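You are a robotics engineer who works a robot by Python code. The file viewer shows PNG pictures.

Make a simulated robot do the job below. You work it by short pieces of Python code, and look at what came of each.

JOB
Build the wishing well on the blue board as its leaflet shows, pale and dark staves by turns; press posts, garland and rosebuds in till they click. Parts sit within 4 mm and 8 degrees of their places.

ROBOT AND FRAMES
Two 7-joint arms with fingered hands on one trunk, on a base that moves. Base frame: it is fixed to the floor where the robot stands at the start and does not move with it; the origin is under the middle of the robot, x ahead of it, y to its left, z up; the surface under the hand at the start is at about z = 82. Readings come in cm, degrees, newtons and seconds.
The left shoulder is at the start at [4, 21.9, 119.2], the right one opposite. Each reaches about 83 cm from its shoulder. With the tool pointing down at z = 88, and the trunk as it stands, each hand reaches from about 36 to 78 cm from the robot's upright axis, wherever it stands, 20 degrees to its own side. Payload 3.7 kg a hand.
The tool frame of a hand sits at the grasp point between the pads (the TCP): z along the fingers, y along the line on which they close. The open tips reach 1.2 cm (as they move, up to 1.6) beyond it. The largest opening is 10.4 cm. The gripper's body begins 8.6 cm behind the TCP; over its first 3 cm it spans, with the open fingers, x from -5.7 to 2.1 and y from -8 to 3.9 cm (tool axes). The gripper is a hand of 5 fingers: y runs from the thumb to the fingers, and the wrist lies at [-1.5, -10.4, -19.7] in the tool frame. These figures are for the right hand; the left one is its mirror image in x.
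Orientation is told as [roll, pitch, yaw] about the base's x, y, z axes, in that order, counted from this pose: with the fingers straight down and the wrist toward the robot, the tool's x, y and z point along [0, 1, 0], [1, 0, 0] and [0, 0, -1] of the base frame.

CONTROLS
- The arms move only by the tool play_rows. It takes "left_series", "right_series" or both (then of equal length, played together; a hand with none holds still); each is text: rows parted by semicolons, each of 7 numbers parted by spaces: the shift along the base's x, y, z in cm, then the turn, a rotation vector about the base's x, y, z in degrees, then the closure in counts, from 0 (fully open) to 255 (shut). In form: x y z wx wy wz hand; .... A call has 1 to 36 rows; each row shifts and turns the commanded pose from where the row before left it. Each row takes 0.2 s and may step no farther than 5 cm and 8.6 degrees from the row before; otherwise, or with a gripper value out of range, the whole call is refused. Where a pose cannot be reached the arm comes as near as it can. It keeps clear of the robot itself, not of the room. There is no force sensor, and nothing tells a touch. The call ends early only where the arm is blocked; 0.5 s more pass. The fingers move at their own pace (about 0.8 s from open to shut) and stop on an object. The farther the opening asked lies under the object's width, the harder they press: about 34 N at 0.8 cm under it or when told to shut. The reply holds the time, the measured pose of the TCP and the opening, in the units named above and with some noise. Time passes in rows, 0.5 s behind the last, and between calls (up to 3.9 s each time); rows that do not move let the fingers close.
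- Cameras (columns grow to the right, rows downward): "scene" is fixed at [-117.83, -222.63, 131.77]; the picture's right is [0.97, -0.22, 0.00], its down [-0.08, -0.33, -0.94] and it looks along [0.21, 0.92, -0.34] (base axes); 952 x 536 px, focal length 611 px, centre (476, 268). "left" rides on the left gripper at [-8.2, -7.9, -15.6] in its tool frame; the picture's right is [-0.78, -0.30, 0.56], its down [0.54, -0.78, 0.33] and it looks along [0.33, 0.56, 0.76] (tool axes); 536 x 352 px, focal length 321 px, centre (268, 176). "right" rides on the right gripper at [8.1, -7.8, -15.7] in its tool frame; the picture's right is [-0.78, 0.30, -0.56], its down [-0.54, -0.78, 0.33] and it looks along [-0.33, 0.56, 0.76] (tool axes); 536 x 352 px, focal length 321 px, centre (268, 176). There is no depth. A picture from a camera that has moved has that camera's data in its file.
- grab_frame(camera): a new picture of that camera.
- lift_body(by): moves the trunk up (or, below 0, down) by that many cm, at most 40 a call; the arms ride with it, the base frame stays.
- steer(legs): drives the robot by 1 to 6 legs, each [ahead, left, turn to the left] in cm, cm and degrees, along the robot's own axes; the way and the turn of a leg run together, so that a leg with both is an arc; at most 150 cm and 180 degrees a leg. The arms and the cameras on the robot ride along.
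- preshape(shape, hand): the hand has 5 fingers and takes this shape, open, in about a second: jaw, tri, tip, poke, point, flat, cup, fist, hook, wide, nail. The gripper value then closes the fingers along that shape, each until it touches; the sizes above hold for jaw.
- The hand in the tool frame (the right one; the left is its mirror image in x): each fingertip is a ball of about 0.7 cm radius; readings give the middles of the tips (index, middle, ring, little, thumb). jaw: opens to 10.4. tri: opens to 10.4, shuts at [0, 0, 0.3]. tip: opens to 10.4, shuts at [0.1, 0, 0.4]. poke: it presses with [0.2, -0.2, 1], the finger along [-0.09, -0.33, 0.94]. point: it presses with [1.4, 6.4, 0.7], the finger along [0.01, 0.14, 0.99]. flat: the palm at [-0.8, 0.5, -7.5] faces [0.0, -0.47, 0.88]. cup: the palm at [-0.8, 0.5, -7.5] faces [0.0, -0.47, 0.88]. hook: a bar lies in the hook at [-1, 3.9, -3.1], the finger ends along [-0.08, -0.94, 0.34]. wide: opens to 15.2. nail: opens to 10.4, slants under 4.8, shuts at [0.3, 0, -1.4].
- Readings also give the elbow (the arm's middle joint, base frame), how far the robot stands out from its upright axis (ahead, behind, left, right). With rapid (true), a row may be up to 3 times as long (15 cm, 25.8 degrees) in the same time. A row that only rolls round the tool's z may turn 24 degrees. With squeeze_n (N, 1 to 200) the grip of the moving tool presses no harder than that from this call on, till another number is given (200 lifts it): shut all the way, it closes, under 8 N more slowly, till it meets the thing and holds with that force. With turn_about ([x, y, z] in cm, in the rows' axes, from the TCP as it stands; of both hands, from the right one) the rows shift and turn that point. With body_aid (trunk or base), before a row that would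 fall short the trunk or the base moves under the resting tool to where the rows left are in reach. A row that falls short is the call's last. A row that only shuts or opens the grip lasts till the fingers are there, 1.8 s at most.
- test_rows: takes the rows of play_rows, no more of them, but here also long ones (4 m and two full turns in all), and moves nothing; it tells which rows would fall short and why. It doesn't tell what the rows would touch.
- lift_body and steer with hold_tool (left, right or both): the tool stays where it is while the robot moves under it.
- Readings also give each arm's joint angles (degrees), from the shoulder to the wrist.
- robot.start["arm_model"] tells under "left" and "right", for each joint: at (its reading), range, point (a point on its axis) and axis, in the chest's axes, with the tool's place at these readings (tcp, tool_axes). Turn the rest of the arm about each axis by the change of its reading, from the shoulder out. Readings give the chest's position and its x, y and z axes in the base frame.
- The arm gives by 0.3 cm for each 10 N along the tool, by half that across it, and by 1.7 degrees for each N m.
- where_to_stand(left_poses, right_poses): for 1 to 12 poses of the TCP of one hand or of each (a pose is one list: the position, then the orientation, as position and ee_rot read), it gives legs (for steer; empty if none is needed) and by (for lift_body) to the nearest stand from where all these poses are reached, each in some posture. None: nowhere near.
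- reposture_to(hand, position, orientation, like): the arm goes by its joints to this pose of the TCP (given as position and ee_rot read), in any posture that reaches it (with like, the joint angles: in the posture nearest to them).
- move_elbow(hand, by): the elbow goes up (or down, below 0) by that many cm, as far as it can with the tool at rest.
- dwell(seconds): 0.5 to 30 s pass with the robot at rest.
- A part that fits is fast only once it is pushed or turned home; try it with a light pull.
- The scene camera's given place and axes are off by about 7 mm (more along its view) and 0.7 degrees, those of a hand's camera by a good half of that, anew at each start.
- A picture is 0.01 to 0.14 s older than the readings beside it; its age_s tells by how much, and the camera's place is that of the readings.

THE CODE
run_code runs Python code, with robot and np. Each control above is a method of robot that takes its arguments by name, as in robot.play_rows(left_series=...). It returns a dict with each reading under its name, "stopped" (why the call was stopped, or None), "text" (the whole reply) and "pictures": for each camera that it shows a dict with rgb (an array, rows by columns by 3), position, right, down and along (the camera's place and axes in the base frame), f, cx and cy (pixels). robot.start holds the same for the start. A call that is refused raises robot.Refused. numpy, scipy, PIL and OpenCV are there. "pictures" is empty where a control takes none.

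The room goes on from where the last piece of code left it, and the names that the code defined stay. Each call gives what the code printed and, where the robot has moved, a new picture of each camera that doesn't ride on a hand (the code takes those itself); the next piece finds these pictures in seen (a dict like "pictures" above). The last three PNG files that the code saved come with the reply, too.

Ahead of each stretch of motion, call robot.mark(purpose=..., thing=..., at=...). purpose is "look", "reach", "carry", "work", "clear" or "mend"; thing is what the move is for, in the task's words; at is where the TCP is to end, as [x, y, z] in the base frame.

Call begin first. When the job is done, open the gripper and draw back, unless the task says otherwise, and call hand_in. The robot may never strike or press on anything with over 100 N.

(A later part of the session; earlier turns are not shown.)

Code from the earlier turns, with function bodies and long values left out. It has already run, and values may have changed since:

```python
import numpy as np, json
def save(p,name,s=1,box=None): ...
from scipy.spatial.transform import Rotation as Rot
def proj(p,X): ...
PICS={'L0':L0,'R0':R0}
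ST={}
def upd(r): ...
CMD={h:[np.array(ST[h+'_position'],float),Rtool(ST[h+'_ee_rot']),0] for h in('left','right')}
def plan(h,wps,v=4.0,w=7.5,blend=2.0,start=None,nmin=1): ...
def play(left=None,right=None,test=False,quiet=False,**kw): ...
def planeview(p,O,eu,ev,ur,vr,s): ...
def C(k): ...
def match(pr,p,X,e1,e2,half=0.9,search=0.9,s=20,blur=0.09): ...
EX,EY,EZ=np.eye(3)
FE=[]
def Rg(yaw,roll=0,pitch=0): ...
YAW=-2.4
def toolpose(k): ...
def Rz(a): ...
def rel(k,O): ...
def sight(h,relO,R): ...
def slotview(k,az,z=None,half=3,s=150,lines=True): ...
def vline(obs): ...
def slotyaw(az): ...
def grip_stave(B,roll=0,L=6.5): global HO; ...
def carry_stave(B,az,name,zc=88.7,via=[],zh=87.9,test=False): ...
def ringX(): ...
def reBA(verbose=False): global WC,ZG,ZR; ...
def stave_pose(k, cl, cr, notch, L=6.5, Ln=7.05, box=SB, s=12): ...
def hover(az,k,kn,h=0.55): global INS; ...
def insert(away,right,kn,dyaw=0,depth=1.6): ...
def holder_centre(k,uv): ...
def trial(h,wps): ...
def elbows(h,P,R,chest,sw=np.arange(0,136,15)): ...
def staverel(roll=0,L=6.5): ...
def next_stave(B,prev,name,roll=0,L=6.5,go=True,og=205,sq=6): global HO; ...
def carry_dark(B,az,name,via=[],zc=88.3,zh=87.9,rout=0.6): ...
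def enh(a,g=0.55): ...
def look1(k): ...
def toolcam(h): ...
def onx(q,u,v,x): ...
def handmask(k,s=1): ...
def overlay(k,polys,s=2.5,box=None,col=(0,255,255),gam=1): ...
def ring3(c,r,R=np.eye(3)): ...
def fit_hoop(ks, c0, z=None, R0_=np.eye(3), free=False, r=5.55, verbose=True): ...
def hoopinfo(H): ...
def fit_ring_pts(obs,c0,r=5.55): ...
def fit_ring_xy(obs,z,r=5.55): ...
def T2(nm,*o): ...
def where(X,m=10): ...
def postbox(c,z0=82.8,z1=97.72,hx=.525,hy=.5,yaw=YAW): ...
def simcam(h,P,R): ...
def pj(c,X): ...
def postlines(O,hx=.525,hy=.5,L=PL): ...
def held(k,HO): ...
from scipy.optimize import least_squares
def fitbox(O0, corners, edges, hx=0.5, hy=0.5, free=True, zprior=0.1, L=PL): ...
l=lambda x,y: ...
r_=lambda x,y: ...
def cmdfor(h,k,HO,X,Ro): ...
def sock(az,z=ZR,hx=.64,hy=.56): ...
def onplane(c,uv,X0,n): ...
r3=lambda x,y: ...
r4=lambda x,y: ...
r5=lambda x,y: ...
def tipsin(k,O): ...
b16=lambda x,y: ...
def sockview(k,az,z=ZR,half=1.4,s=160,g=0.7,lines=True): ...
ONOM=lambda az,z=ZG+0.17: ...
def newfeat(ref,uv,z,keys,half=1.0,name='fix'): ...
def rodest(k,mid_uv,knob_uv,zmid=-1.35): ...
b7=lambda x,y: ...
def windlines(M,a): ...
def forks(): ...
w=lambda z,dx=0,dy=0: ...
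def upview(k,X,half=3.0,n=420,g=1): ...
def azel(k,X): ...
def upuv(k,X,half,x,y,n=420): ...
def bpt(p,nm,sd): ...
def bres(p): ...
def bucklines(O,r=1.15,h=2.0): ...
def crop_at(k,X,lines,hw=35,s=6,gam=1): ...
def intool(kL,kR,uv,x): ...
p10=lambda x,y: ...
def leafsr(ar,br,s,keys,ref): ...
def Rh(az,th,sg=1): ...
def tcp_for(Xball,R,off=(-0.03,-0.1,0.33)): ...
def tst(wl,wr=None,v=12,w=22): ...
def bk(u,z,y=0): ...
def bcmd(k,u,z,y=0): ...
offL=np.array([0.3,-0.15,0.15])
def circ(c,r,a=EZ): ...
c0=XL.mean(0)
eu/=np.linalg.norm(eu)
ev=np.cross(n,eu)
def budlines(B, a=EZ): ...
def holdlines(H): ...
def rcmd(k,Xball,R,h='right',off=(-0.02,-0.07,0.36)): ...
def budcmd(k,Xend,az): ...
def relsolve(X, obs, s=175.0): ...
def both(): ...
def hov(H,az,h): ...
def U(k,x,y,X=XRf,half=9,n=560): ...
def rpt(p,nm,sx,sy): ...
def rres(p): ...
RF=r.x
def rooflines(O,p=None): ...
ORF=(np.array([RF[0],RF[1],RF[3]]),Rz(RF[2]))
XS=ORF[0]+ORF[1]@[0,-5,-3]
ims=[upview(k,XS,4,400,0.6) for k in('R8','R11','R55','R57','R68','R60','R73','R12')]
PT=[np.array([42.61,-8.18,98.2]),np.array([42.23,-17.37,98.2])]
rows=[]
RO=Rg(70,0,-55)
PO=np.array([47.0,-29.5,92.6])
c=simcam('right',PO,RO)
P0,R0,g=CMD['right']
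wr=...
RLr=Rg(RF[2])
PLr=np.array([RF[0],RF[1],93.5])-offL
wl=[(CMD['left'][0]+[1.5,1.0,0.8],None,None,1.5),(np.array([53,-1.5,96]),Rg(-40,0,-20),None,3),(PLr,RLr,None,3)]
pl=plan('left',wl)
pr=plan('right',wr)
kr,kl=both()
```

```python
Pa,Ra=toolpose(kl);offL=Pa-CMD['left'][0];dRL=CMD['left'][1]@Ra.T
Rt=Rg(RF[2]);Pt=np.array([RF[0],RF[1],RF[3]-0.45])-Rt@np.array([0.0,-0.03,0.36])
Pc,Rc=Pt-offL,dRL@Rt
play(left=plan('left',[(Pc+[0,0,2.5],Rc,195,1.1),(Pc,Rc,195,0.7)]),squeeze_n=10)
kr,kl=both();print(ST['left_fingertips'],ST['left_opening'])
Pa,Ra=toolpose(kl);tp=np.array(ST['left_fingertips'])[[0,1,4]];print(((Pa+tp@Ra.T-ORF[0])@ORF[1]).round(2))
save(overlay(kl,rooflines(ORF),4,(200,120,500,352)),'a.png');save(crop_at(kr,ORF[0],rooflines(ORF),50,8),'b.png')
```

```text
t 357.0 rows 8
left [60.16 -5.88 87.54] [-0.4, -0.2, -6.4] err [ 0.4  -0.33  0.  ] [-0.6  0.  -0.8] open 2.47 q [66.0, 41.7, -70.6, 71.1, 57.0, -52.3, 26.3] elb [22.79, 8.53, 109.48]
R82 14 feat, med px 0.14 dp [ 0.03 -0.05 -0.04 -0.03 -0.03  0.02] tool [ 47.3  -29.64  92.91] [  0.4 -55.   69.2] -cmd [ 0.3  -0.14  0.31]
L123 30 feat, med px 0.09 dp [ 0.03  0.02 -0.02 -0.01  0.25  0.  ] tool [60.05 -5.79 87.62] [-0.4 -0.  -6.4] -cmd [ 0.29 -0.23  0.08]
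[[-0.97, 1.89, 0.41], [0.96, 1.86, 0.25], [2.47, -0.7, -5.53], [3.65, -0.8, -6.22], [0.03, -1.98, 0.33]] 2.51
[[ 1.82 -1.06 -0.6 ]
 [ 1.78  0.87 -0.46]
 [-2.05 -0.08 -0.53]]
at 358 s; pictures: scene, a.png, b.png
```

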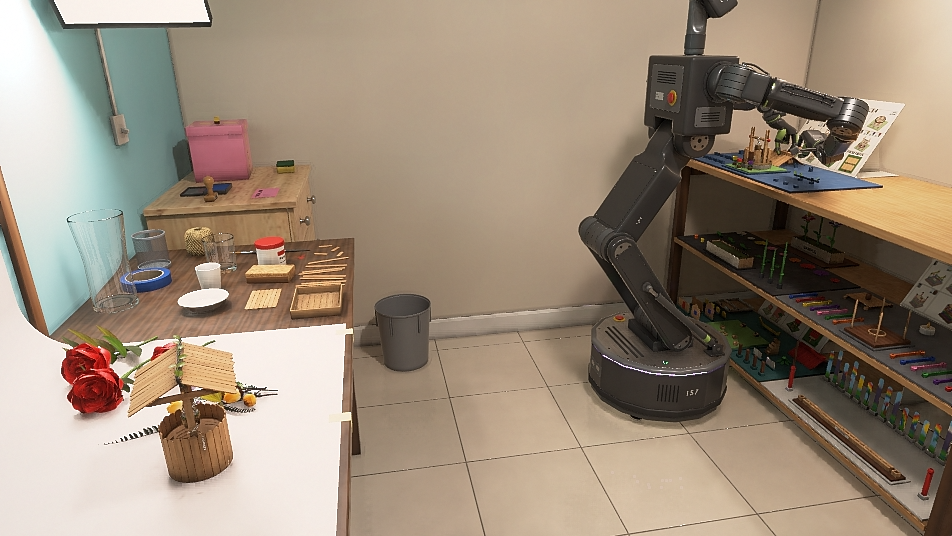

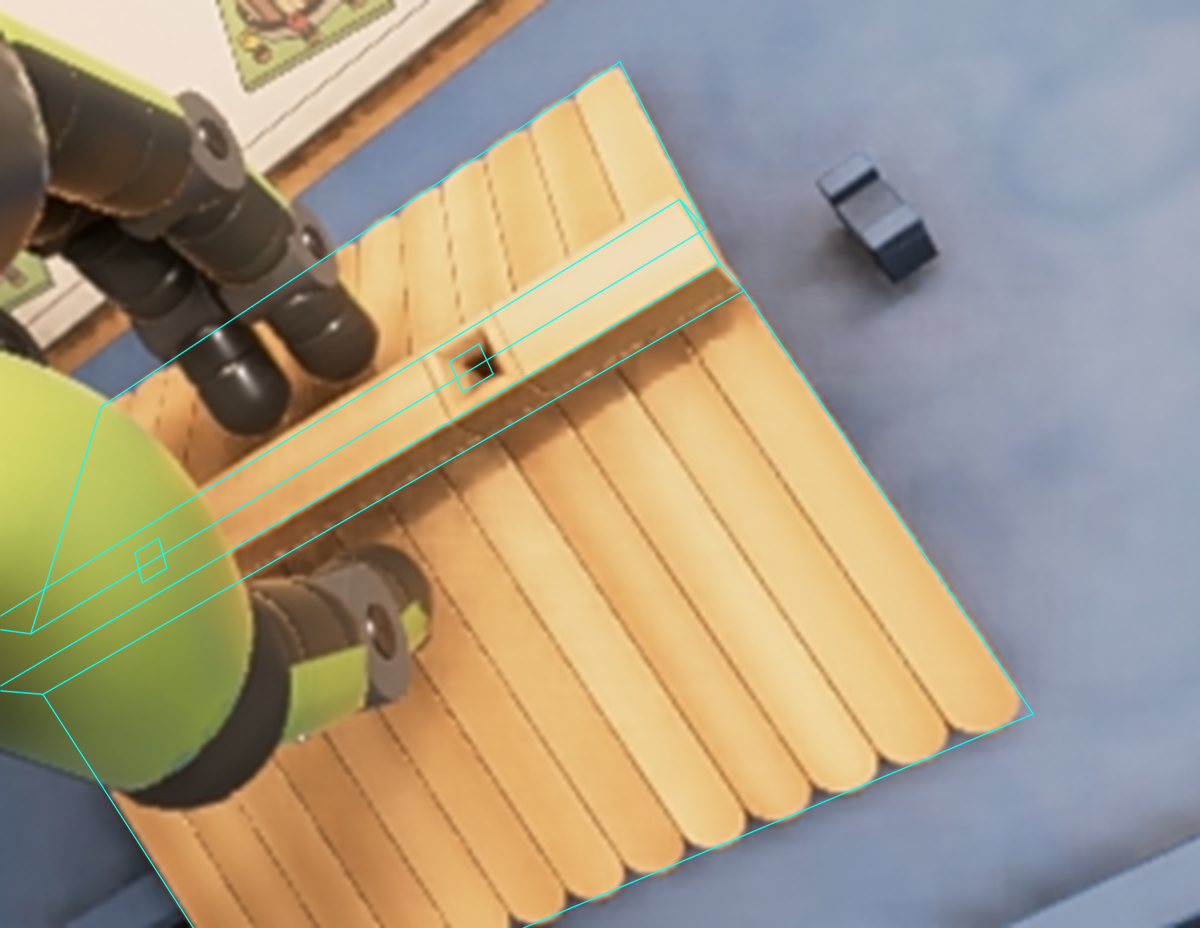

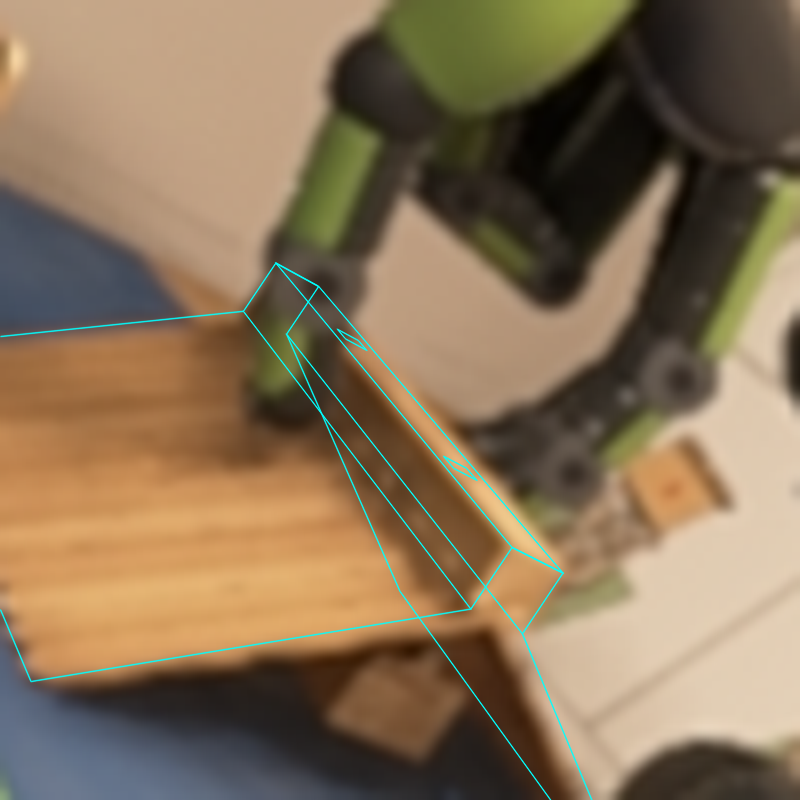

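```python
HRF=rel(kl,ORF);KRF=kl
P,R,g=CMD['left'];P=P+[0.1,0.03,0.03]
play(left=[[P,R,205],[P,R,255]],squeeze_n=6,quiet=True);print(ST['left_fingertips'],ST['left_opening'])
FE[:]=[f for f in FE if f['name']!='eave' and not(53<f['X'][0]<67.5 and -14<f['X'][1]<2 and f['X'][2]<88.5 and f['name']!='leaf')]
robot.mark(purpose='carry',thing='roof',at=[42.48,-12.72,101.3])
play(left=plan('left',[(P+[0,0,0.8],R,255,0.5),(P+[0,0,3.0],R,255,1.2)]))
kr,kl=both();print(ST['left_fingertips'],ST['left_opening'])
save(overlay(kl,rooflines(held(kl,HRF)),4,(200,120,500,352)),'a.png');save(crop_at(kr,ORF[0]+[0,0,1],rooflines(held(kl,HRF)),60,7),'b.png')
```

```text
[[-0.92, 1.04, 0.4], [0.88, 1.1, 0.38], [2.5, -0.77, -5.83], [3.65, -0.83, -6.46], [0.0, -1.1, 0.3]] 0.91
t 360.5 rows 5
left [60.16 -5.82 90.57] [-0.4, -0.3, -6.4] err [ 0.3 -0.3  0. ] [-0.6 -0.1 -0.8] open 0.85 q [69.1, 43.0, -70.9, 73.3, 58.7, -55.4, 26.5] elb [22.8, 8.94, 111.33]
R83 12 feat, med px 0.11 dp [ 0.01 -0.06 -0.03 -0.01 -0.01  0.01] tool [ 47.27 -29.64  92.92] [  0.4 -55.   69.2] -cmd [ 0.27 -0.14  0.32]
L124 43 feat, med px 0.06 dp [ 0.02  0.11  0.06  0.03 -0.02  0.01] tool [60.07 -5.67 90.69] [-0.4 -0.2 -6.4] -cmd [ 0.21 -0.15  0.12]
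[[-0.92, 1.04, 0.4], [0.87, 1.15, 0.4], [2.45, -0.45, -6.65], [3.73, -0.49, -7.14], [0.0, -1.1, 0.3]] 0.85
at 361 s; pictures: scene, a.png, b.png
```

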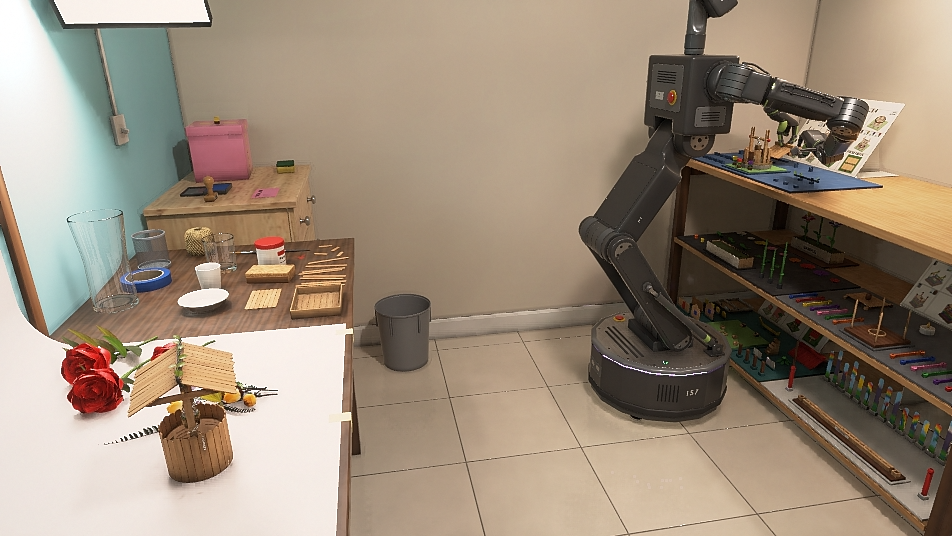

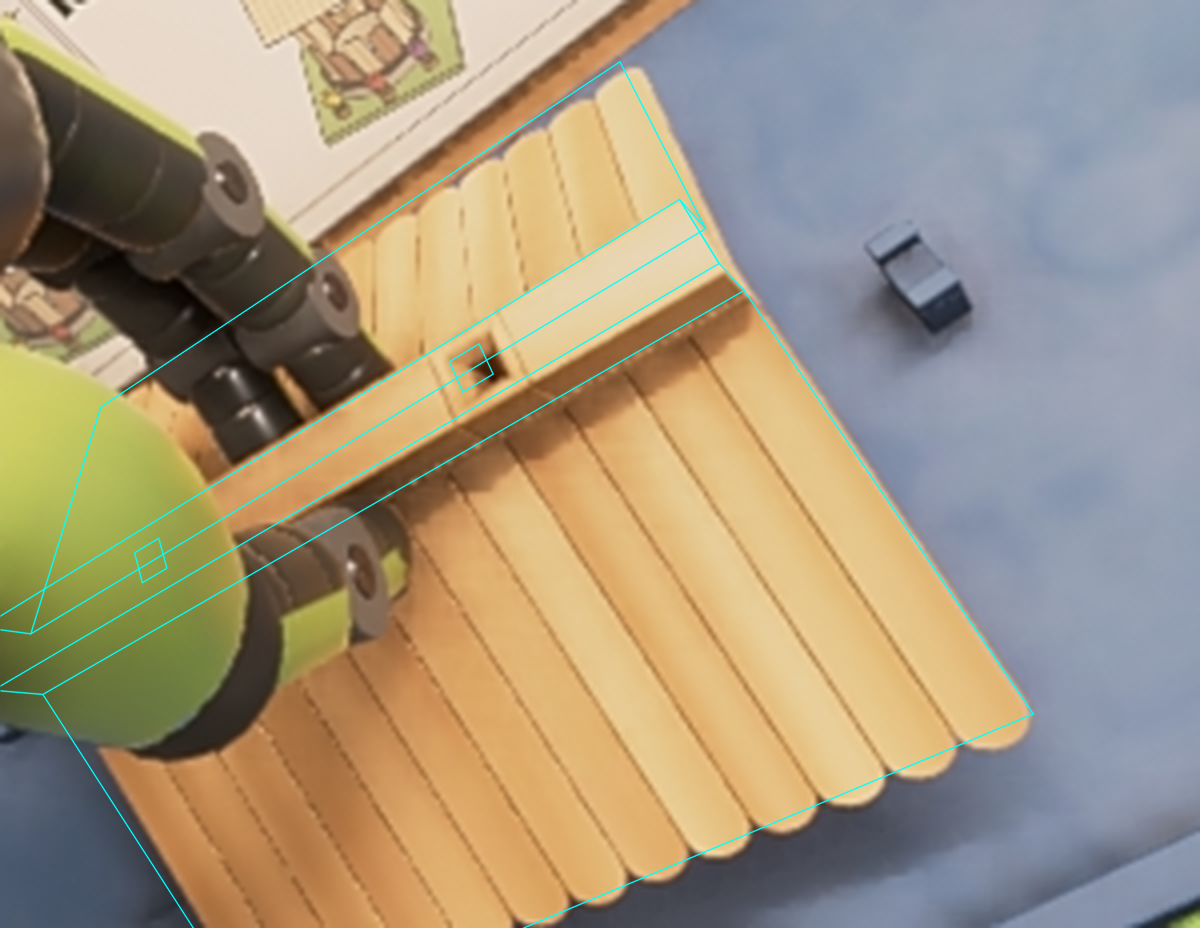

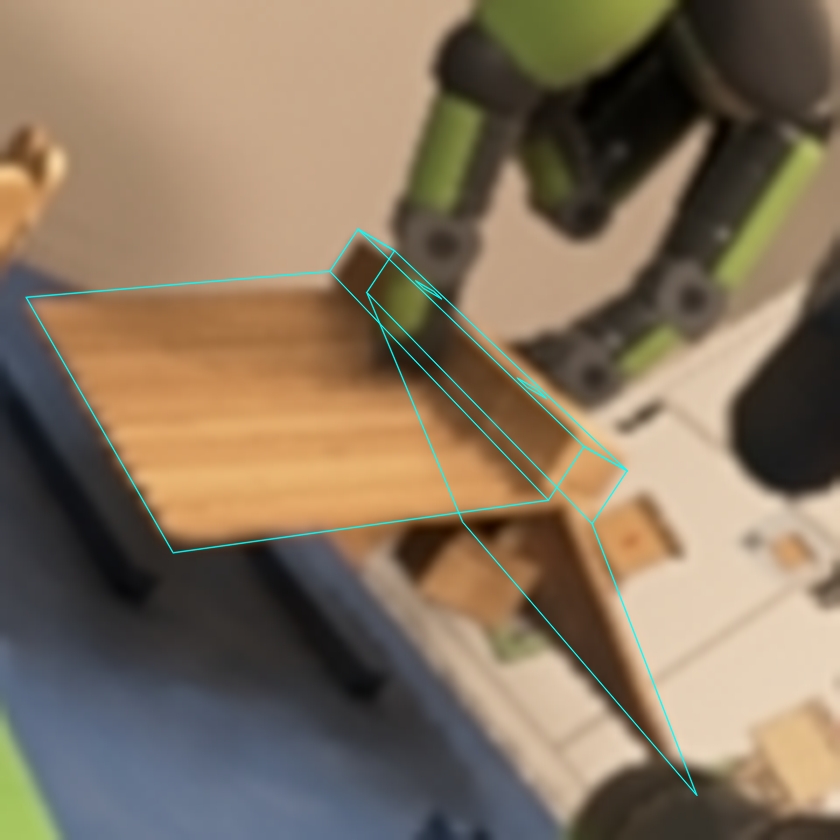

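```python
sl=np.radians(33.7)
def vcam(k,O):
    # camera k expressed so that the roof at pose O appears at ORF
    c=dict(C(k));M=ORF[1]@O[1].T
    c['position']=ORF[0]+M@(c['position']-O[0])
    for n in('right','down','along'): c[n]=M@c[n]
    return c
RFE=[]
en=np.array([-np.cos(sl),0,-np.sin(sl)]);ef=np.array([np.cos(sl),0,-np.sin(sl)])
for y in(-6.2,-5.4,-4.3,-3.2,-2.1,-1.0): RFE.append((np.array([-5.85,y,-4.69]),en,EY,0.55))
for y in(-6.2,-5.4,-4.3,-3.2): RFE.append((np.array([5.85,y,-4.69]),ef,EY,0.55))
RFE+=[(np.array([0,-2.97,0.]),EX,EY,0.55),(np.array([-0.3,-6.3,0.]),EX,EY,0.5),(np.array([0.2,-6.3,0.]),EX,EY,0.5)]
def fitroof(k,O,ref='L123',verbose=True):
    for it in range(2):
        vc=vcam(k,O);obs=[]
        for q,e1,e2,h in RFE:
            uv,sc=match(C(ref),vc,ORF[0]+ORF[1]@q,ORF[1]@e1,ORF[1]@e2,h,0.4)
            if sc>0.8: obs.append((q,uv,sc))
        Q=np.array([o[0] for o in obs]);UV=np.array([o[1] for o in obs])
        mk=lambda d:(O[0]+d[:3],Rot.from_rotvec(d[3:],degrees=True).as_matrix()@O[1])
        def res(d):
            X,R=mk(d);return np.concatenate([((proj(C(k),X+Q@R.T)-UV)/0.25).ravel(),d/np.array([.15,.15,.1,3,3,3])])
        r=least_squares(res,np.zeros(6),loss='soft_l1');O=mk(r.x)
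    if verbose: print(len(obs),np.round([o[2] for o in obs],2),'res',np.round(r.fun[:-6]*.25,1).tolist())
    return O
O=fitroof(kl,held(kl,HRF));O0=held(kl,HRF)
print((O[0]-O0[0]).round(2),Rot.from_matrix(O[1]@O0[1].T).as_rotvec(degrees=True).round(1))
def caplines(O):
    X,R=O;f=lambda q:X+np.array(q,float)@R.T;out=[]
    for sy in(1,-1):
        a,b=sy*3.68,sy*5.52
        out+=[f([(1,a,-4.05),(1,b,-4.05),(-1,b,-4.05),(-1,a,-4.05),(1,a,-4.05)]),f([(1,b,-4.05),(1,b,-2.55),(-1,b,-2.55),(-1,b,-4.05)])]
    return out
save(overlay(kl,rooflines(O),4,(200,120,500,352)),'a.png');save(np.hstack([crop_at('R82',ORF[0]+[0,0,-1],rooflines(ORF)+caplines(ORF),55,7),crop_at(kr,ORF[0]+[0,0,1],rooflines(O)+caplines(O),55,7)]),'b.png')
```

```text
13 [0.98 0.96 0.95 0.93 0.93 0.91 0.98 0.96 0.92 0.85 0.96 0.97 0.98] res [0.2, 0.7, 0.3, 0.0, -0.0, -0.0, 0.1, -0.3, -0.1, -0.0, -0.2, -0.1, 0.0, 0.2, 0.2, -0.0, -0.3, 0.2, -0.2, -0.2, 0.4, 0.0, -0.0, 0.6, -0.3, -0.9]
[-0.05 -0.09 -0.01] [-0.9  1.  -1.4]
at 361 s; pictures: a.png, b.png
```

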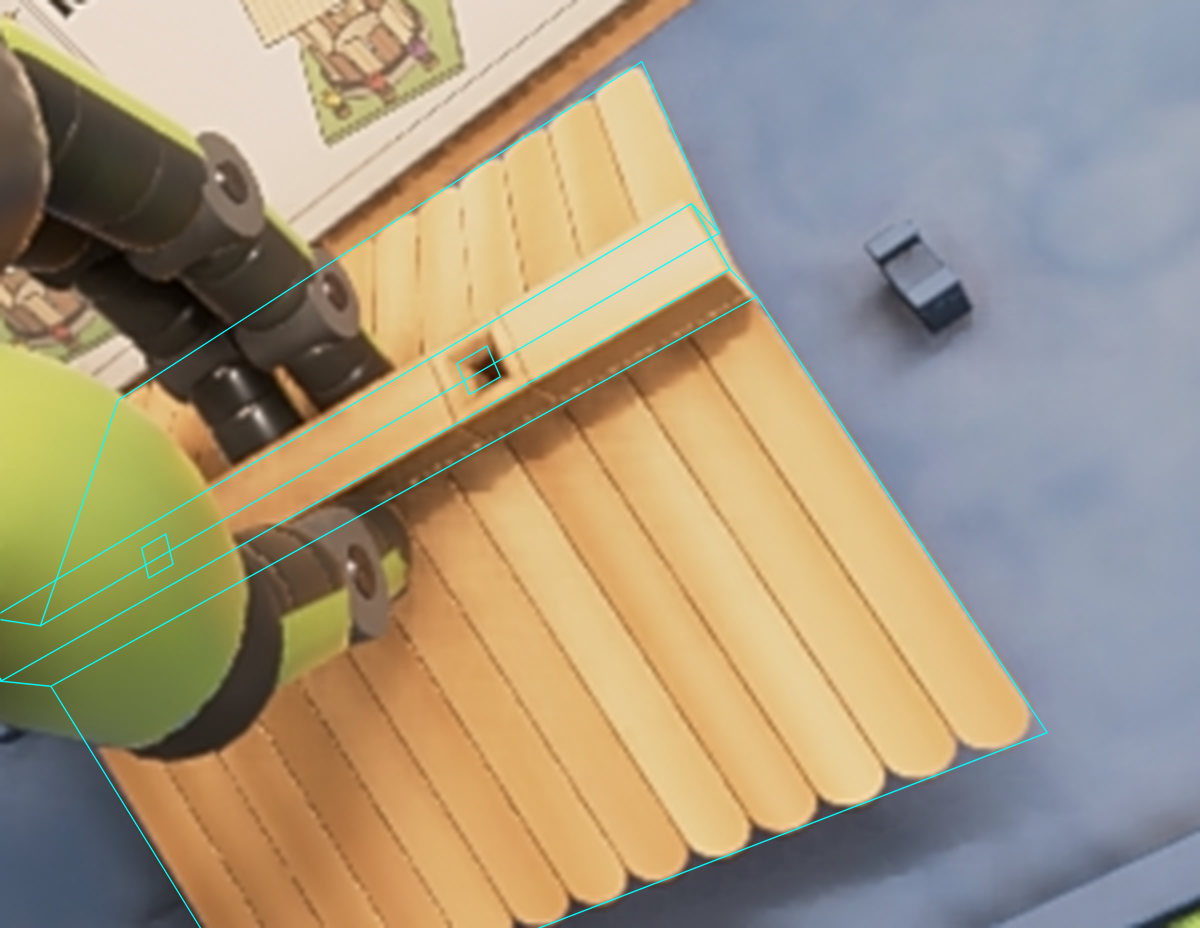

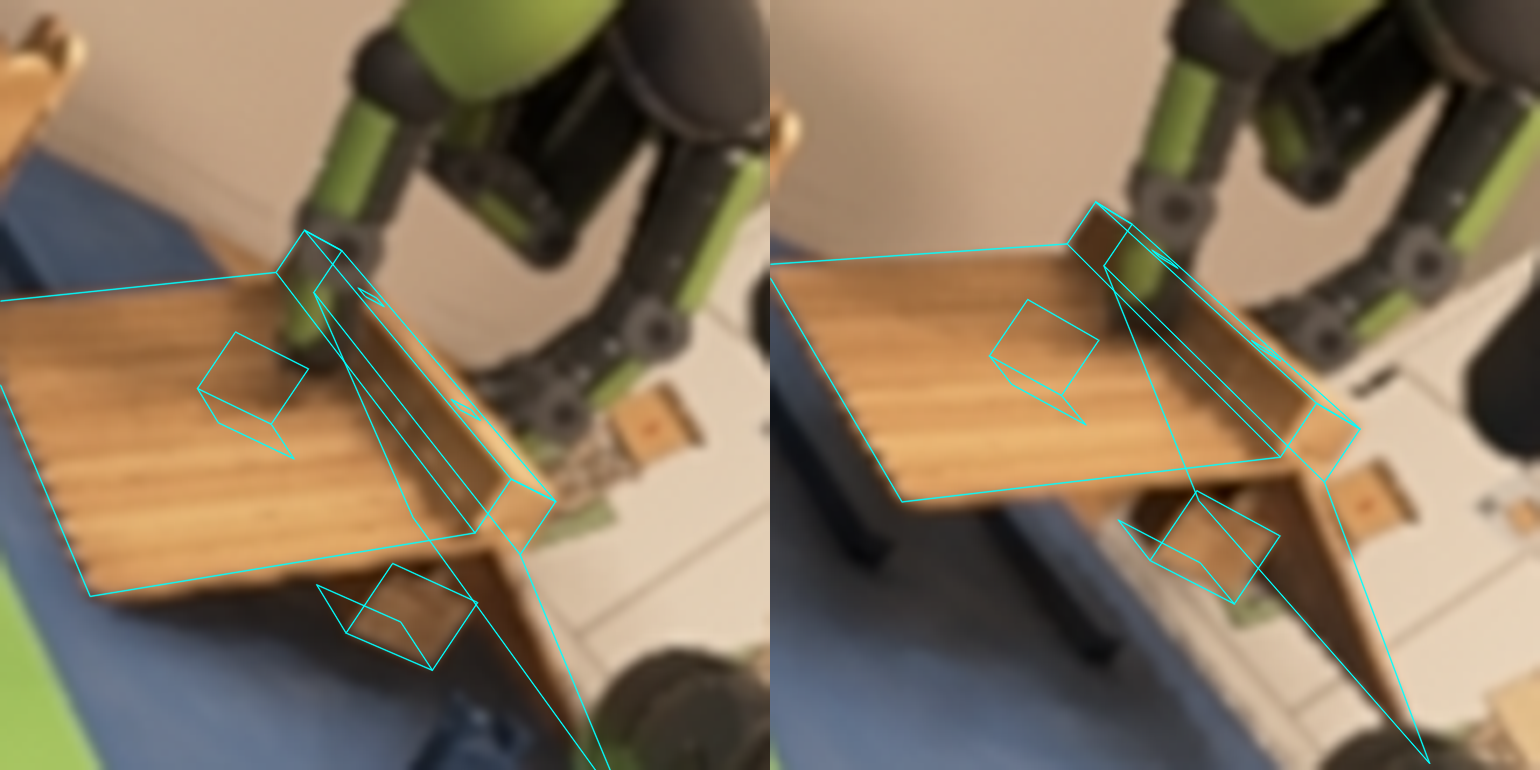

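```python
HRF=rel(kl,O)
RC=np.array([42.48,-12.72,0]);RRo=Rz(-2.6)
P,R=cmdfor('left',kl,HRF,RC+[0,0,103.5],RRo)
wl=[(np.array([57.5,-7,98.5]),None,None,3),(np.array([52,-9.5,105.3]),R,None,3),(P+[0.5,0.1,2.0],R,None,3),(P+[0,0,0.9],R,None,1.2),(P,R,None,0.5)]
r=play(left=plan('left',wl))
kr,kl=both();print(ST['left_fingertips'],ST['left_opening'])
O=fitroof(kl,held(kl,HRF));print(O[0].round(2),Rot.from_matrix(O[1]@RRo.T).as_rotvec(degrees=True).round(1))
PT=[np.array([42.69,-8.08,98.75]),np.array([42.27,-17.35,98.75])]
def postl(X): 
    f=lambda q:X+np.array(q,float)@RRo.T
    return [f([(sx*.43,0,-4),(sx*.43,0,0)]) for sx in(1,-1)]
LP=postl(PT[0])+postl(PT[1])
save(overlay(kl,rooflines(O)+LP,2.5),'a.png')
save(overlay(kr,rooflines(O)+caplines(O)+LP,6,(90,0,290,170),gam=0.7),'b.png')
save(np.hstack([upview(kr,(PT[0]+PT[1])/2+[0,0,0.5],4,800,0.6)]),'c.png')
```

```text
t 364.0 rows 13
left [ 42.6  -12.73 103.12] [0.8, -0.8, -1.1] err [ 0.36 -0.17 -0.06] [-0.4  0.1 -0.9] open 0.86 q [79.3, 56.2, -69.1, 124.0, 57.0, -87.1, 62.6] elb [18.79, 14.04, 116.03]
R84 14 feat, med px 0.09 dp [ 0.02 -0.04 -0.03 -0.01 -0.01 -0.01] tool [ 47.28 -29.64  92.92] [  0.4 -55.   69.2] -cmd [ 0.28 -0.14  0.32]
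L125 69 feat, med px 0.04 dp [ 0.01  0.   -0.06 -0.04  0.02  0.05] tool [ 42.57 -12.71 103.15] [ 0.9 -1.  -1. ] -cmd [ 0.33 -0.15 -0.04]
[[-0.85, 1.03, 0.4], [0.78, 1.11, 0.29], [2.45, -0.45, -6.65], [3.73, -0.49, -7.14], [0.0, -1.1, 0.3]] 0.86
12 [0.81 0.82 0.84 0.85 0.82 0.98 0.97 0.83 0.92 0.97 0.94 0.97] res [0.1, -0.2, 0.3, 0.4, 0.4, 0.1, -0.6, -0.1, -0.6, -0.3, -0.1, 0.1, 0.0, 0.1, -0.2, 0.0, 0.3, -0.1, 0.0, 0.1, 0.0, 0.7, -0.1, -1.3]
[ 42.59 -12.73 103.39] [ 0.9 -0.4  0.1]
at 364 s; pictures: scene, a.png, b.png, c.png
```

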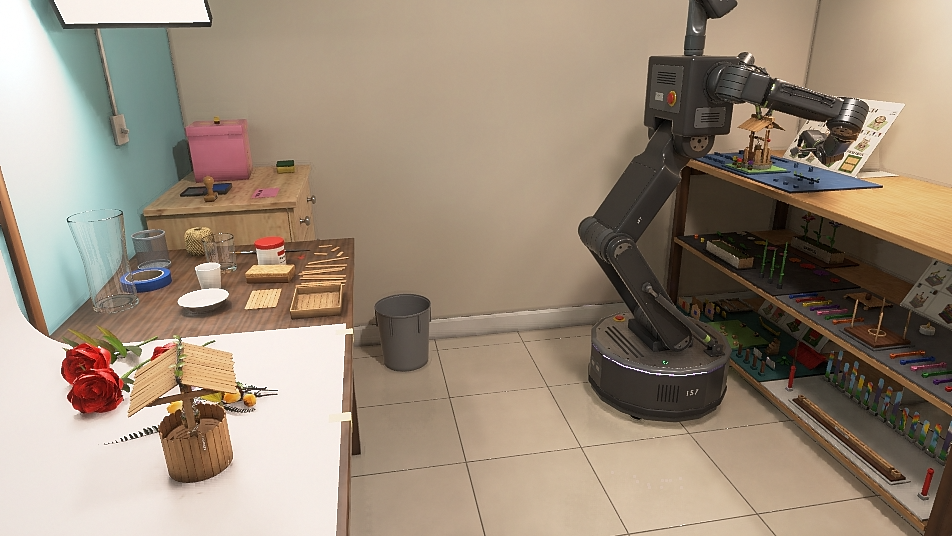

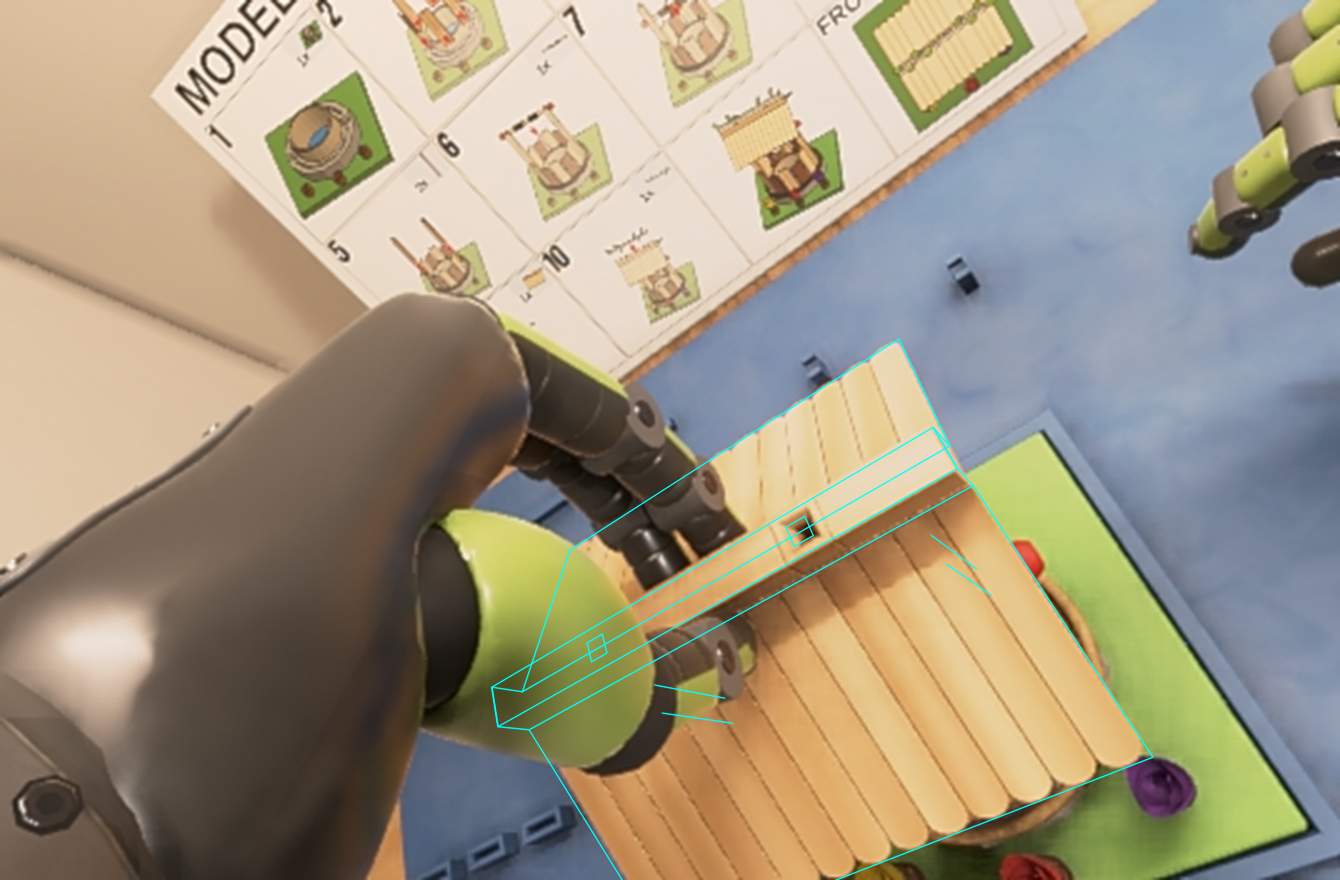

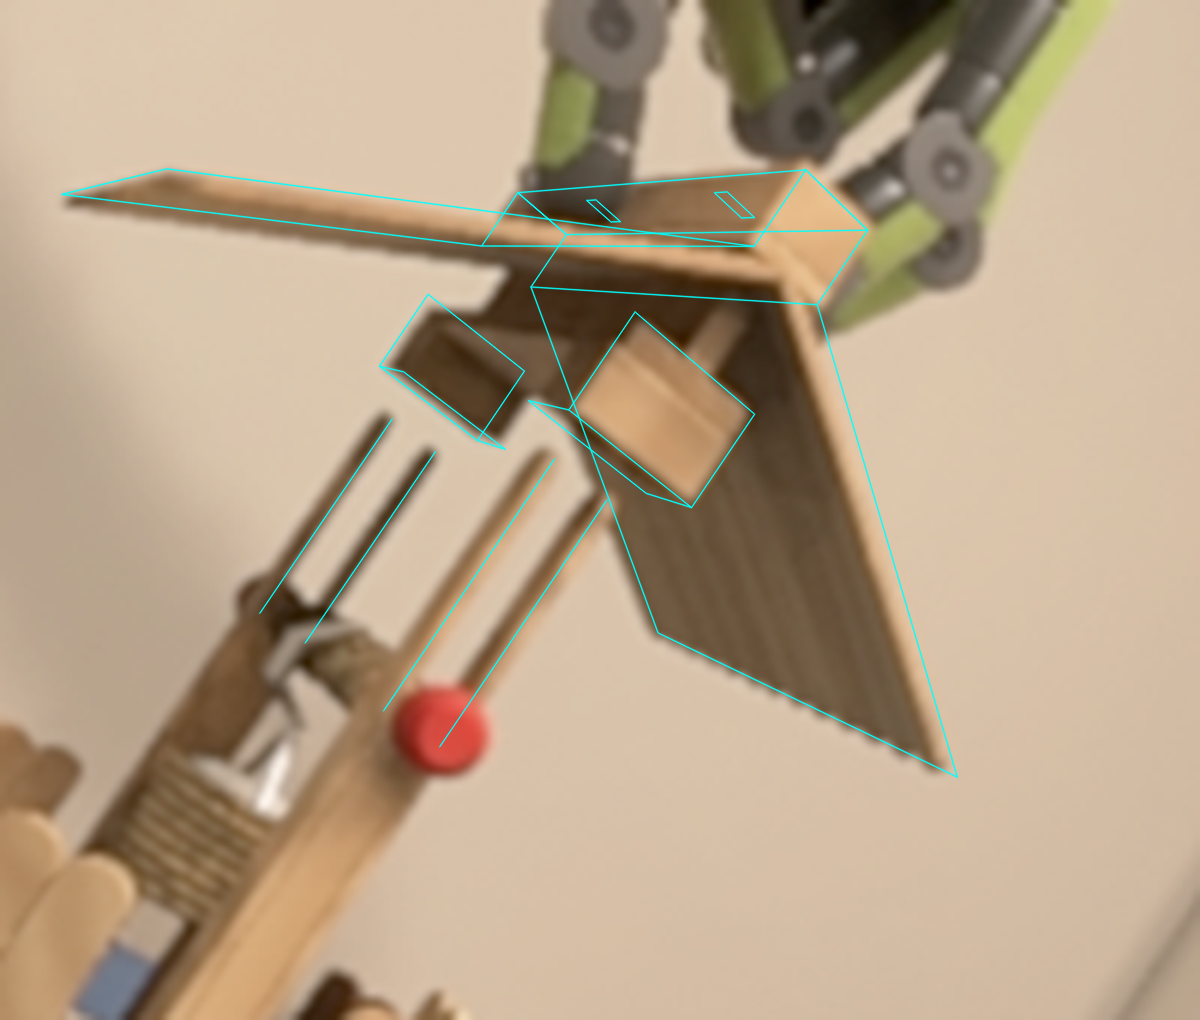

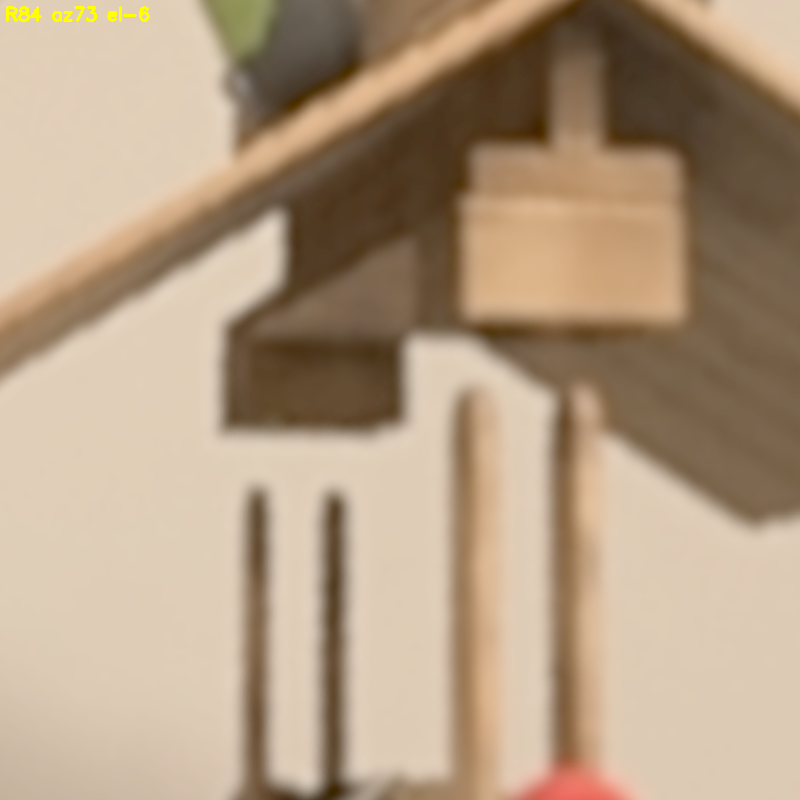

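```python
HRF=rel(kl,O)
P,R=cmdfor('left',kl,HRF,np.array([42.44,-12.70,103.05]),RRo)
print(P-CMD['left'][0])
r=play(left=plan('left',[(P,R,None,0.25)],blend=1))
kr,kl=both();print(ST['left_fingertips'],ST['left_opening'])
O=fitroof(kl,held(kl,HRF));print(O[0].round(2),Rot.from_matrix(O[1]@RRo.T).as_rotvec(degrees=True).round(1))
XV=(PT[0]+PT[1])/2+[0,0,0.5]
save(np.hstack([upview(kr,XV,4,800,0.6)]),'c.png')
```

```text
[-0.14850702  0.03033949 -0.34481442]
t 365.6 rows 3
left [ 42.43 -12.67 102.91] [-0.2, -0.6, -0.9] err [ 0.34 -0.14  0.07] [-0.4 -0.1 -0.6] open 0.86 q [78.6, 56.8, -68.8, 124.0, 57.5, -86.0, 62.7] elb [18.41, 14.57, 115.91]
R85 14 feat, med px 0.09 dp [ 0.02 -0.04 -0.03 -0.01 -0.01 -0.01] tool [ 47.28 -29.64  92.92] [  0.4 -55.   69.2] -cmd [ 0.28 -0.14  0.32]
L126 68 feat, med px 0.04 dp [-0.05  0.   -0.03  0.    0.07  0.02] tool [ 42.5  -12.69 102.93] [-0.1 -0.5 -0.9] -cmd [ 0.41 -0.16  0.09]
[[-0.89, 1.16, 0.43], [0.78, 1.11, 0.29], [2.45, -0.45, -6.65], [3.73, -0.49, -7.14], [-0.07, -1.28, 0.27]] 0.76
12 [0.82 0.84 0.83 0.86 0.81 0.98 0.97 0.86 0.88 0.97 0.93 0.98] res [-0.1, -0.1, -2.1, -0.9, 1.1, 0.5, 0.1, 0.3, -0.1, -0.1, 0.1, -0.1, 0.0, -0.0, -0.9, 0.5, 0.5, -0.2, -0.1, 0.0, 0.2, 0.4, -0.1, -1.6]
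[ 42.5  -12.72 103.18] [-0.2 -0.5  0.8]
at 366 s; pictures: scene, c.png
```

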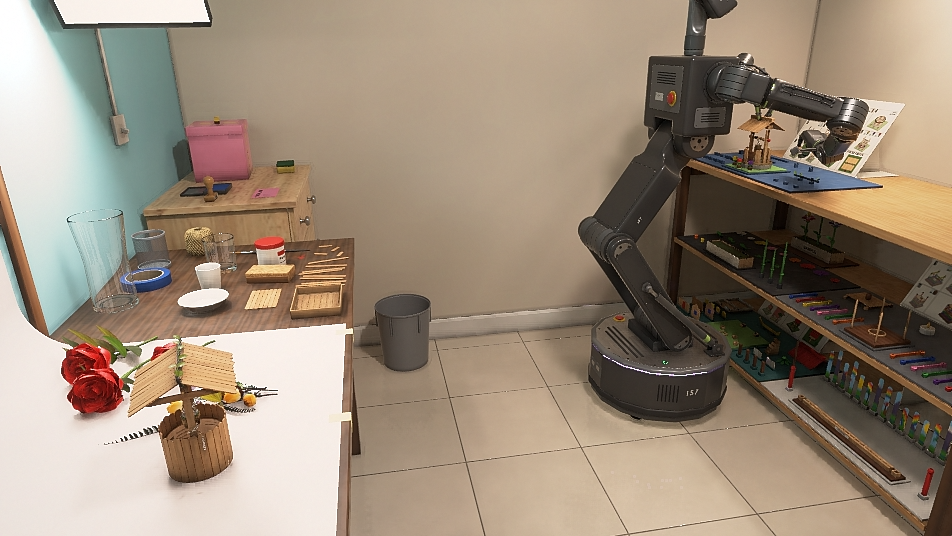

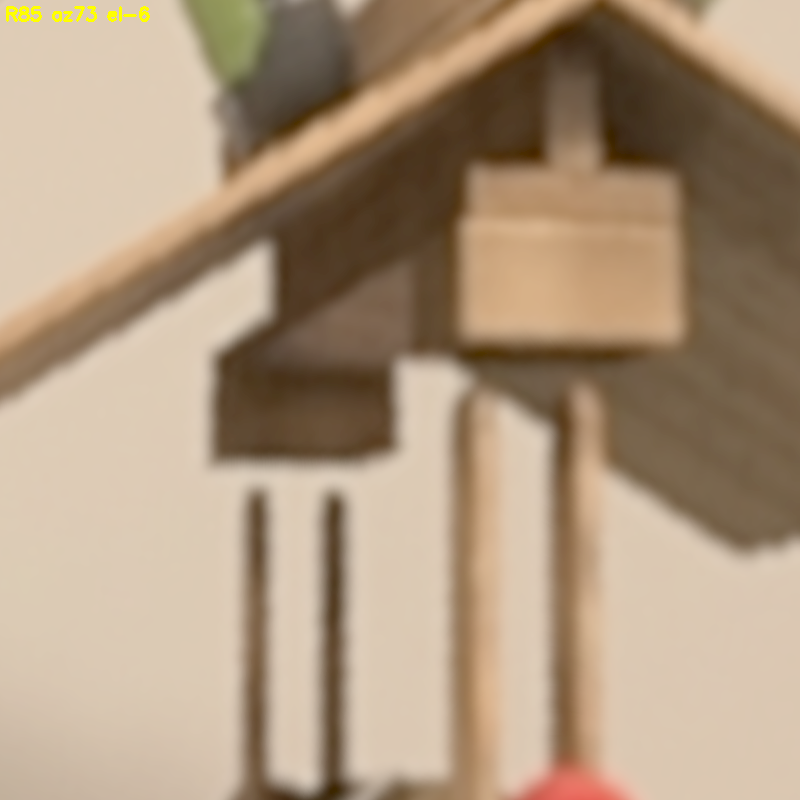

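```python
P,R,g=CMD['left']
r=play(left=plan('left',[(P+[-0.14,0.02,-0.08],Rz(-0.6)@R,None,0.2)],blend=1))
kr,kl=both();print(ST['left_fingertips'],ST['left_opening'])
O=fitroof(kl,held(kl,HRF));print(O[0].round(2),Rot.from_matrix(O[1]@RRo.T).as_rotvec(degrees=True).round(1))
save(np.hstack([upview(kr,XV,4,800,0.6)]),'c.png')
```

```text
t 366.7 rows 2
left [ 42.4  -12.56 102.83] [-0.2, -0.7, -1.6] err [ 0.45 -0.05  0.07] [-0.4 -0.2 -0.7] open 0.75 q [78.5, 57.0, -68.7, 124.2, 57.7, -85.6, 62.2] elb [18.38, 14.35, 115.97]
R86 14 feat, med px 0.09 dp [ 0.02 -0.04 -0.03 -0.01 -0.01 -0.01] tool [ 47.28 -29.64  92.92] [  0.4 -55.   69.2] -cmd [ 0.28 -0.14  0.32]
L127 66 feat, med px 0.03 dp [-0.02 -0.04  0.02  0.   -0.01 -0.  ] tool [ 42.39 -12.68 102.9 ] [-0.2 -0.5 -1.5] -cmd [ 0.43 -0.16  0.14]
[[-0.89, 1.16, 0.43], [0.78, 1.11, 0.29], [2.45, -0.45, -6.65], [3.73, -0.49, -7.14], [-0.07, -1.28, 0.27]] 0.75
11 [0.82 0.85 0.82 0.86 0.98 0.97 0.86 0.86 0.98 0.92 0.97] res [-0.4, -0.1, -2.2, -0.9, 1.1, 0.6, 0.2, 0.1, 0.1, -0.1, 0.1, -0.0, -1.0, 0.5, 0.3, -0.1, -0.2, 0.0, 0.3, 0.4, -0.1, -1.8]
[ 42.39 -12.72 103.13] [-0.3 -1.1  0.7]
at 367 s; pictures: scene, c.png
```

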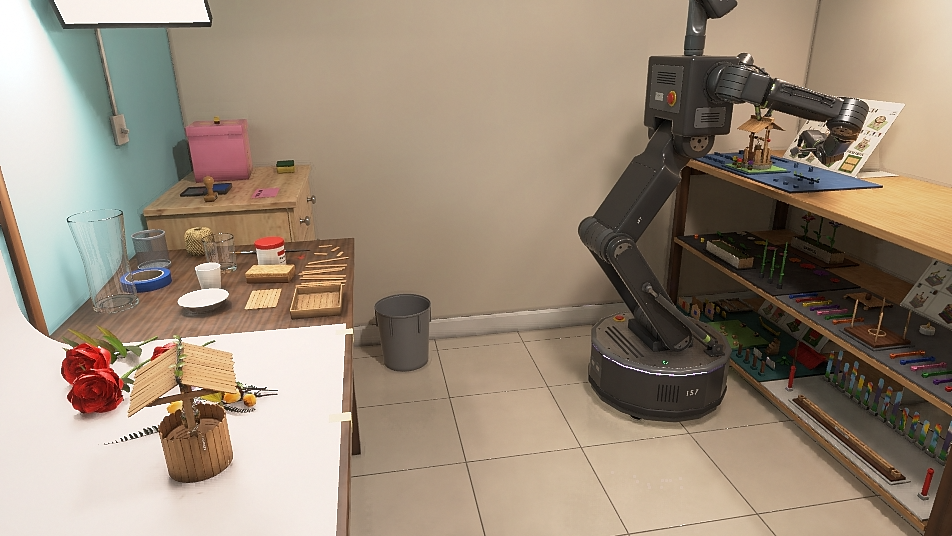

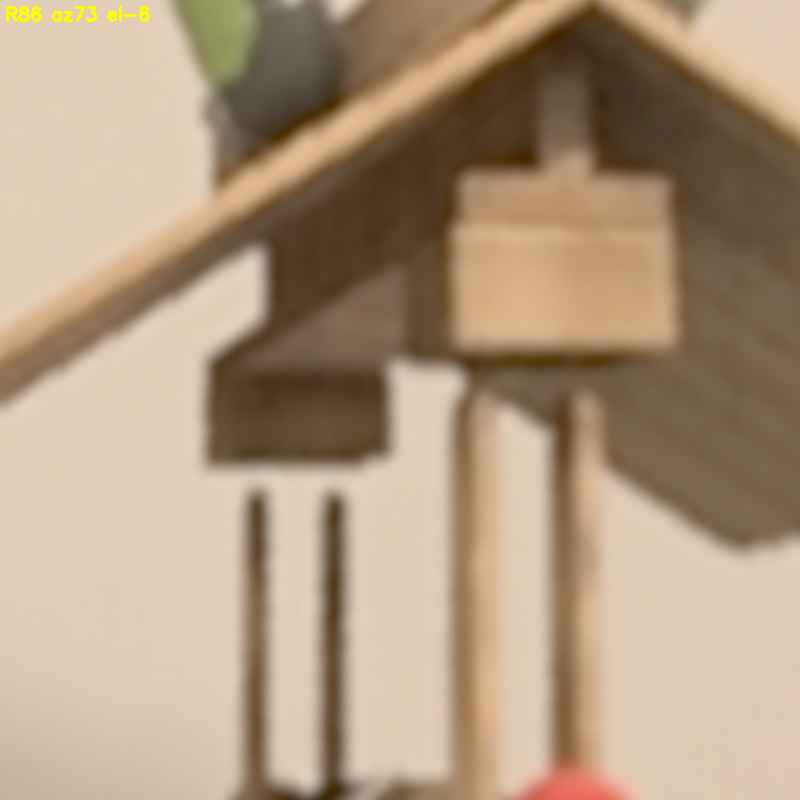

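```python
P,R,g=CMD['left']
r=play(left=plan('left',[(P+[-0.05,0.0,-0.15],Rz(-0.5)@R,None,0.2),(P+[-0.05,0.0,-0.75],Rz(-0.5)@R,None,0.2)],blend=1))
kr,kl=both();print(ST['left_fingertips'],ST['left_opening'])
O=fitroof(kl,held(kl,HRF));print(O[0].round(2),Rot.from_matrix(O[1]@RRo.T).as_rotvec(degrees=True).round(1))
save(np.hstack([upview(kr,XV,4,800,0.6)]),'c.png')
```

```text
t 368.4 rows 5
left [ 42.32 -12.66 102.06] [-0.1, -0.3, -2.0] err [ 0.42 -0.15  0.05] [-0.3  0.2 -0.6] open 0.75 q [77.5, 57.6, -69.0, 124.4, 57.0, -84.5, 61.8] elb [17.77, 14.53, 115.64]
R87 14 feat, med px 0.10 dp [ 0.02 -0.04 -0.03 -0.01 -0.01 -0.01] tool [ 47.28 -29.64  92.92] [  0.4 -55.   69.2] -cmd [ 0.28 -0.14  0.32]
L128 66 feat, med px 0.03 dp [-0.04 -0.08 -0.01  0.07 -0.03  0.11] tool [ 42.31 -12.65 102.12] [-0.2 -0.5 -1.8] -cmd [ 0.41 -0.13  0.11]
[[-0.89, 1.16, 0.43], [0.78, 1.11, 0.29], [2.45, -0.45, -6.65], [3.73, -0.49, -7.14], [-0.07, -1.28, 0.27]] 0.75
11 [0.82 0.87 0.81 0.86 0.97 0.98 0.94 0.93 0.98 0.88 0.97] res [-0.2, -0.1, -0.8, -0.5, 0.7, 0.4, 0.1, 0.1, 0.2, -0.2, 0.1, -0.1, -0.3, 0.2, 0.1, 0.1, -0.1, 0.1, 0.4, 0.3, -0.1, -1.4]
[ 42.32 -12.69 102.36] [-0.7 -1.   0.4]
at 369 s; pictures: scene, c.png
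```

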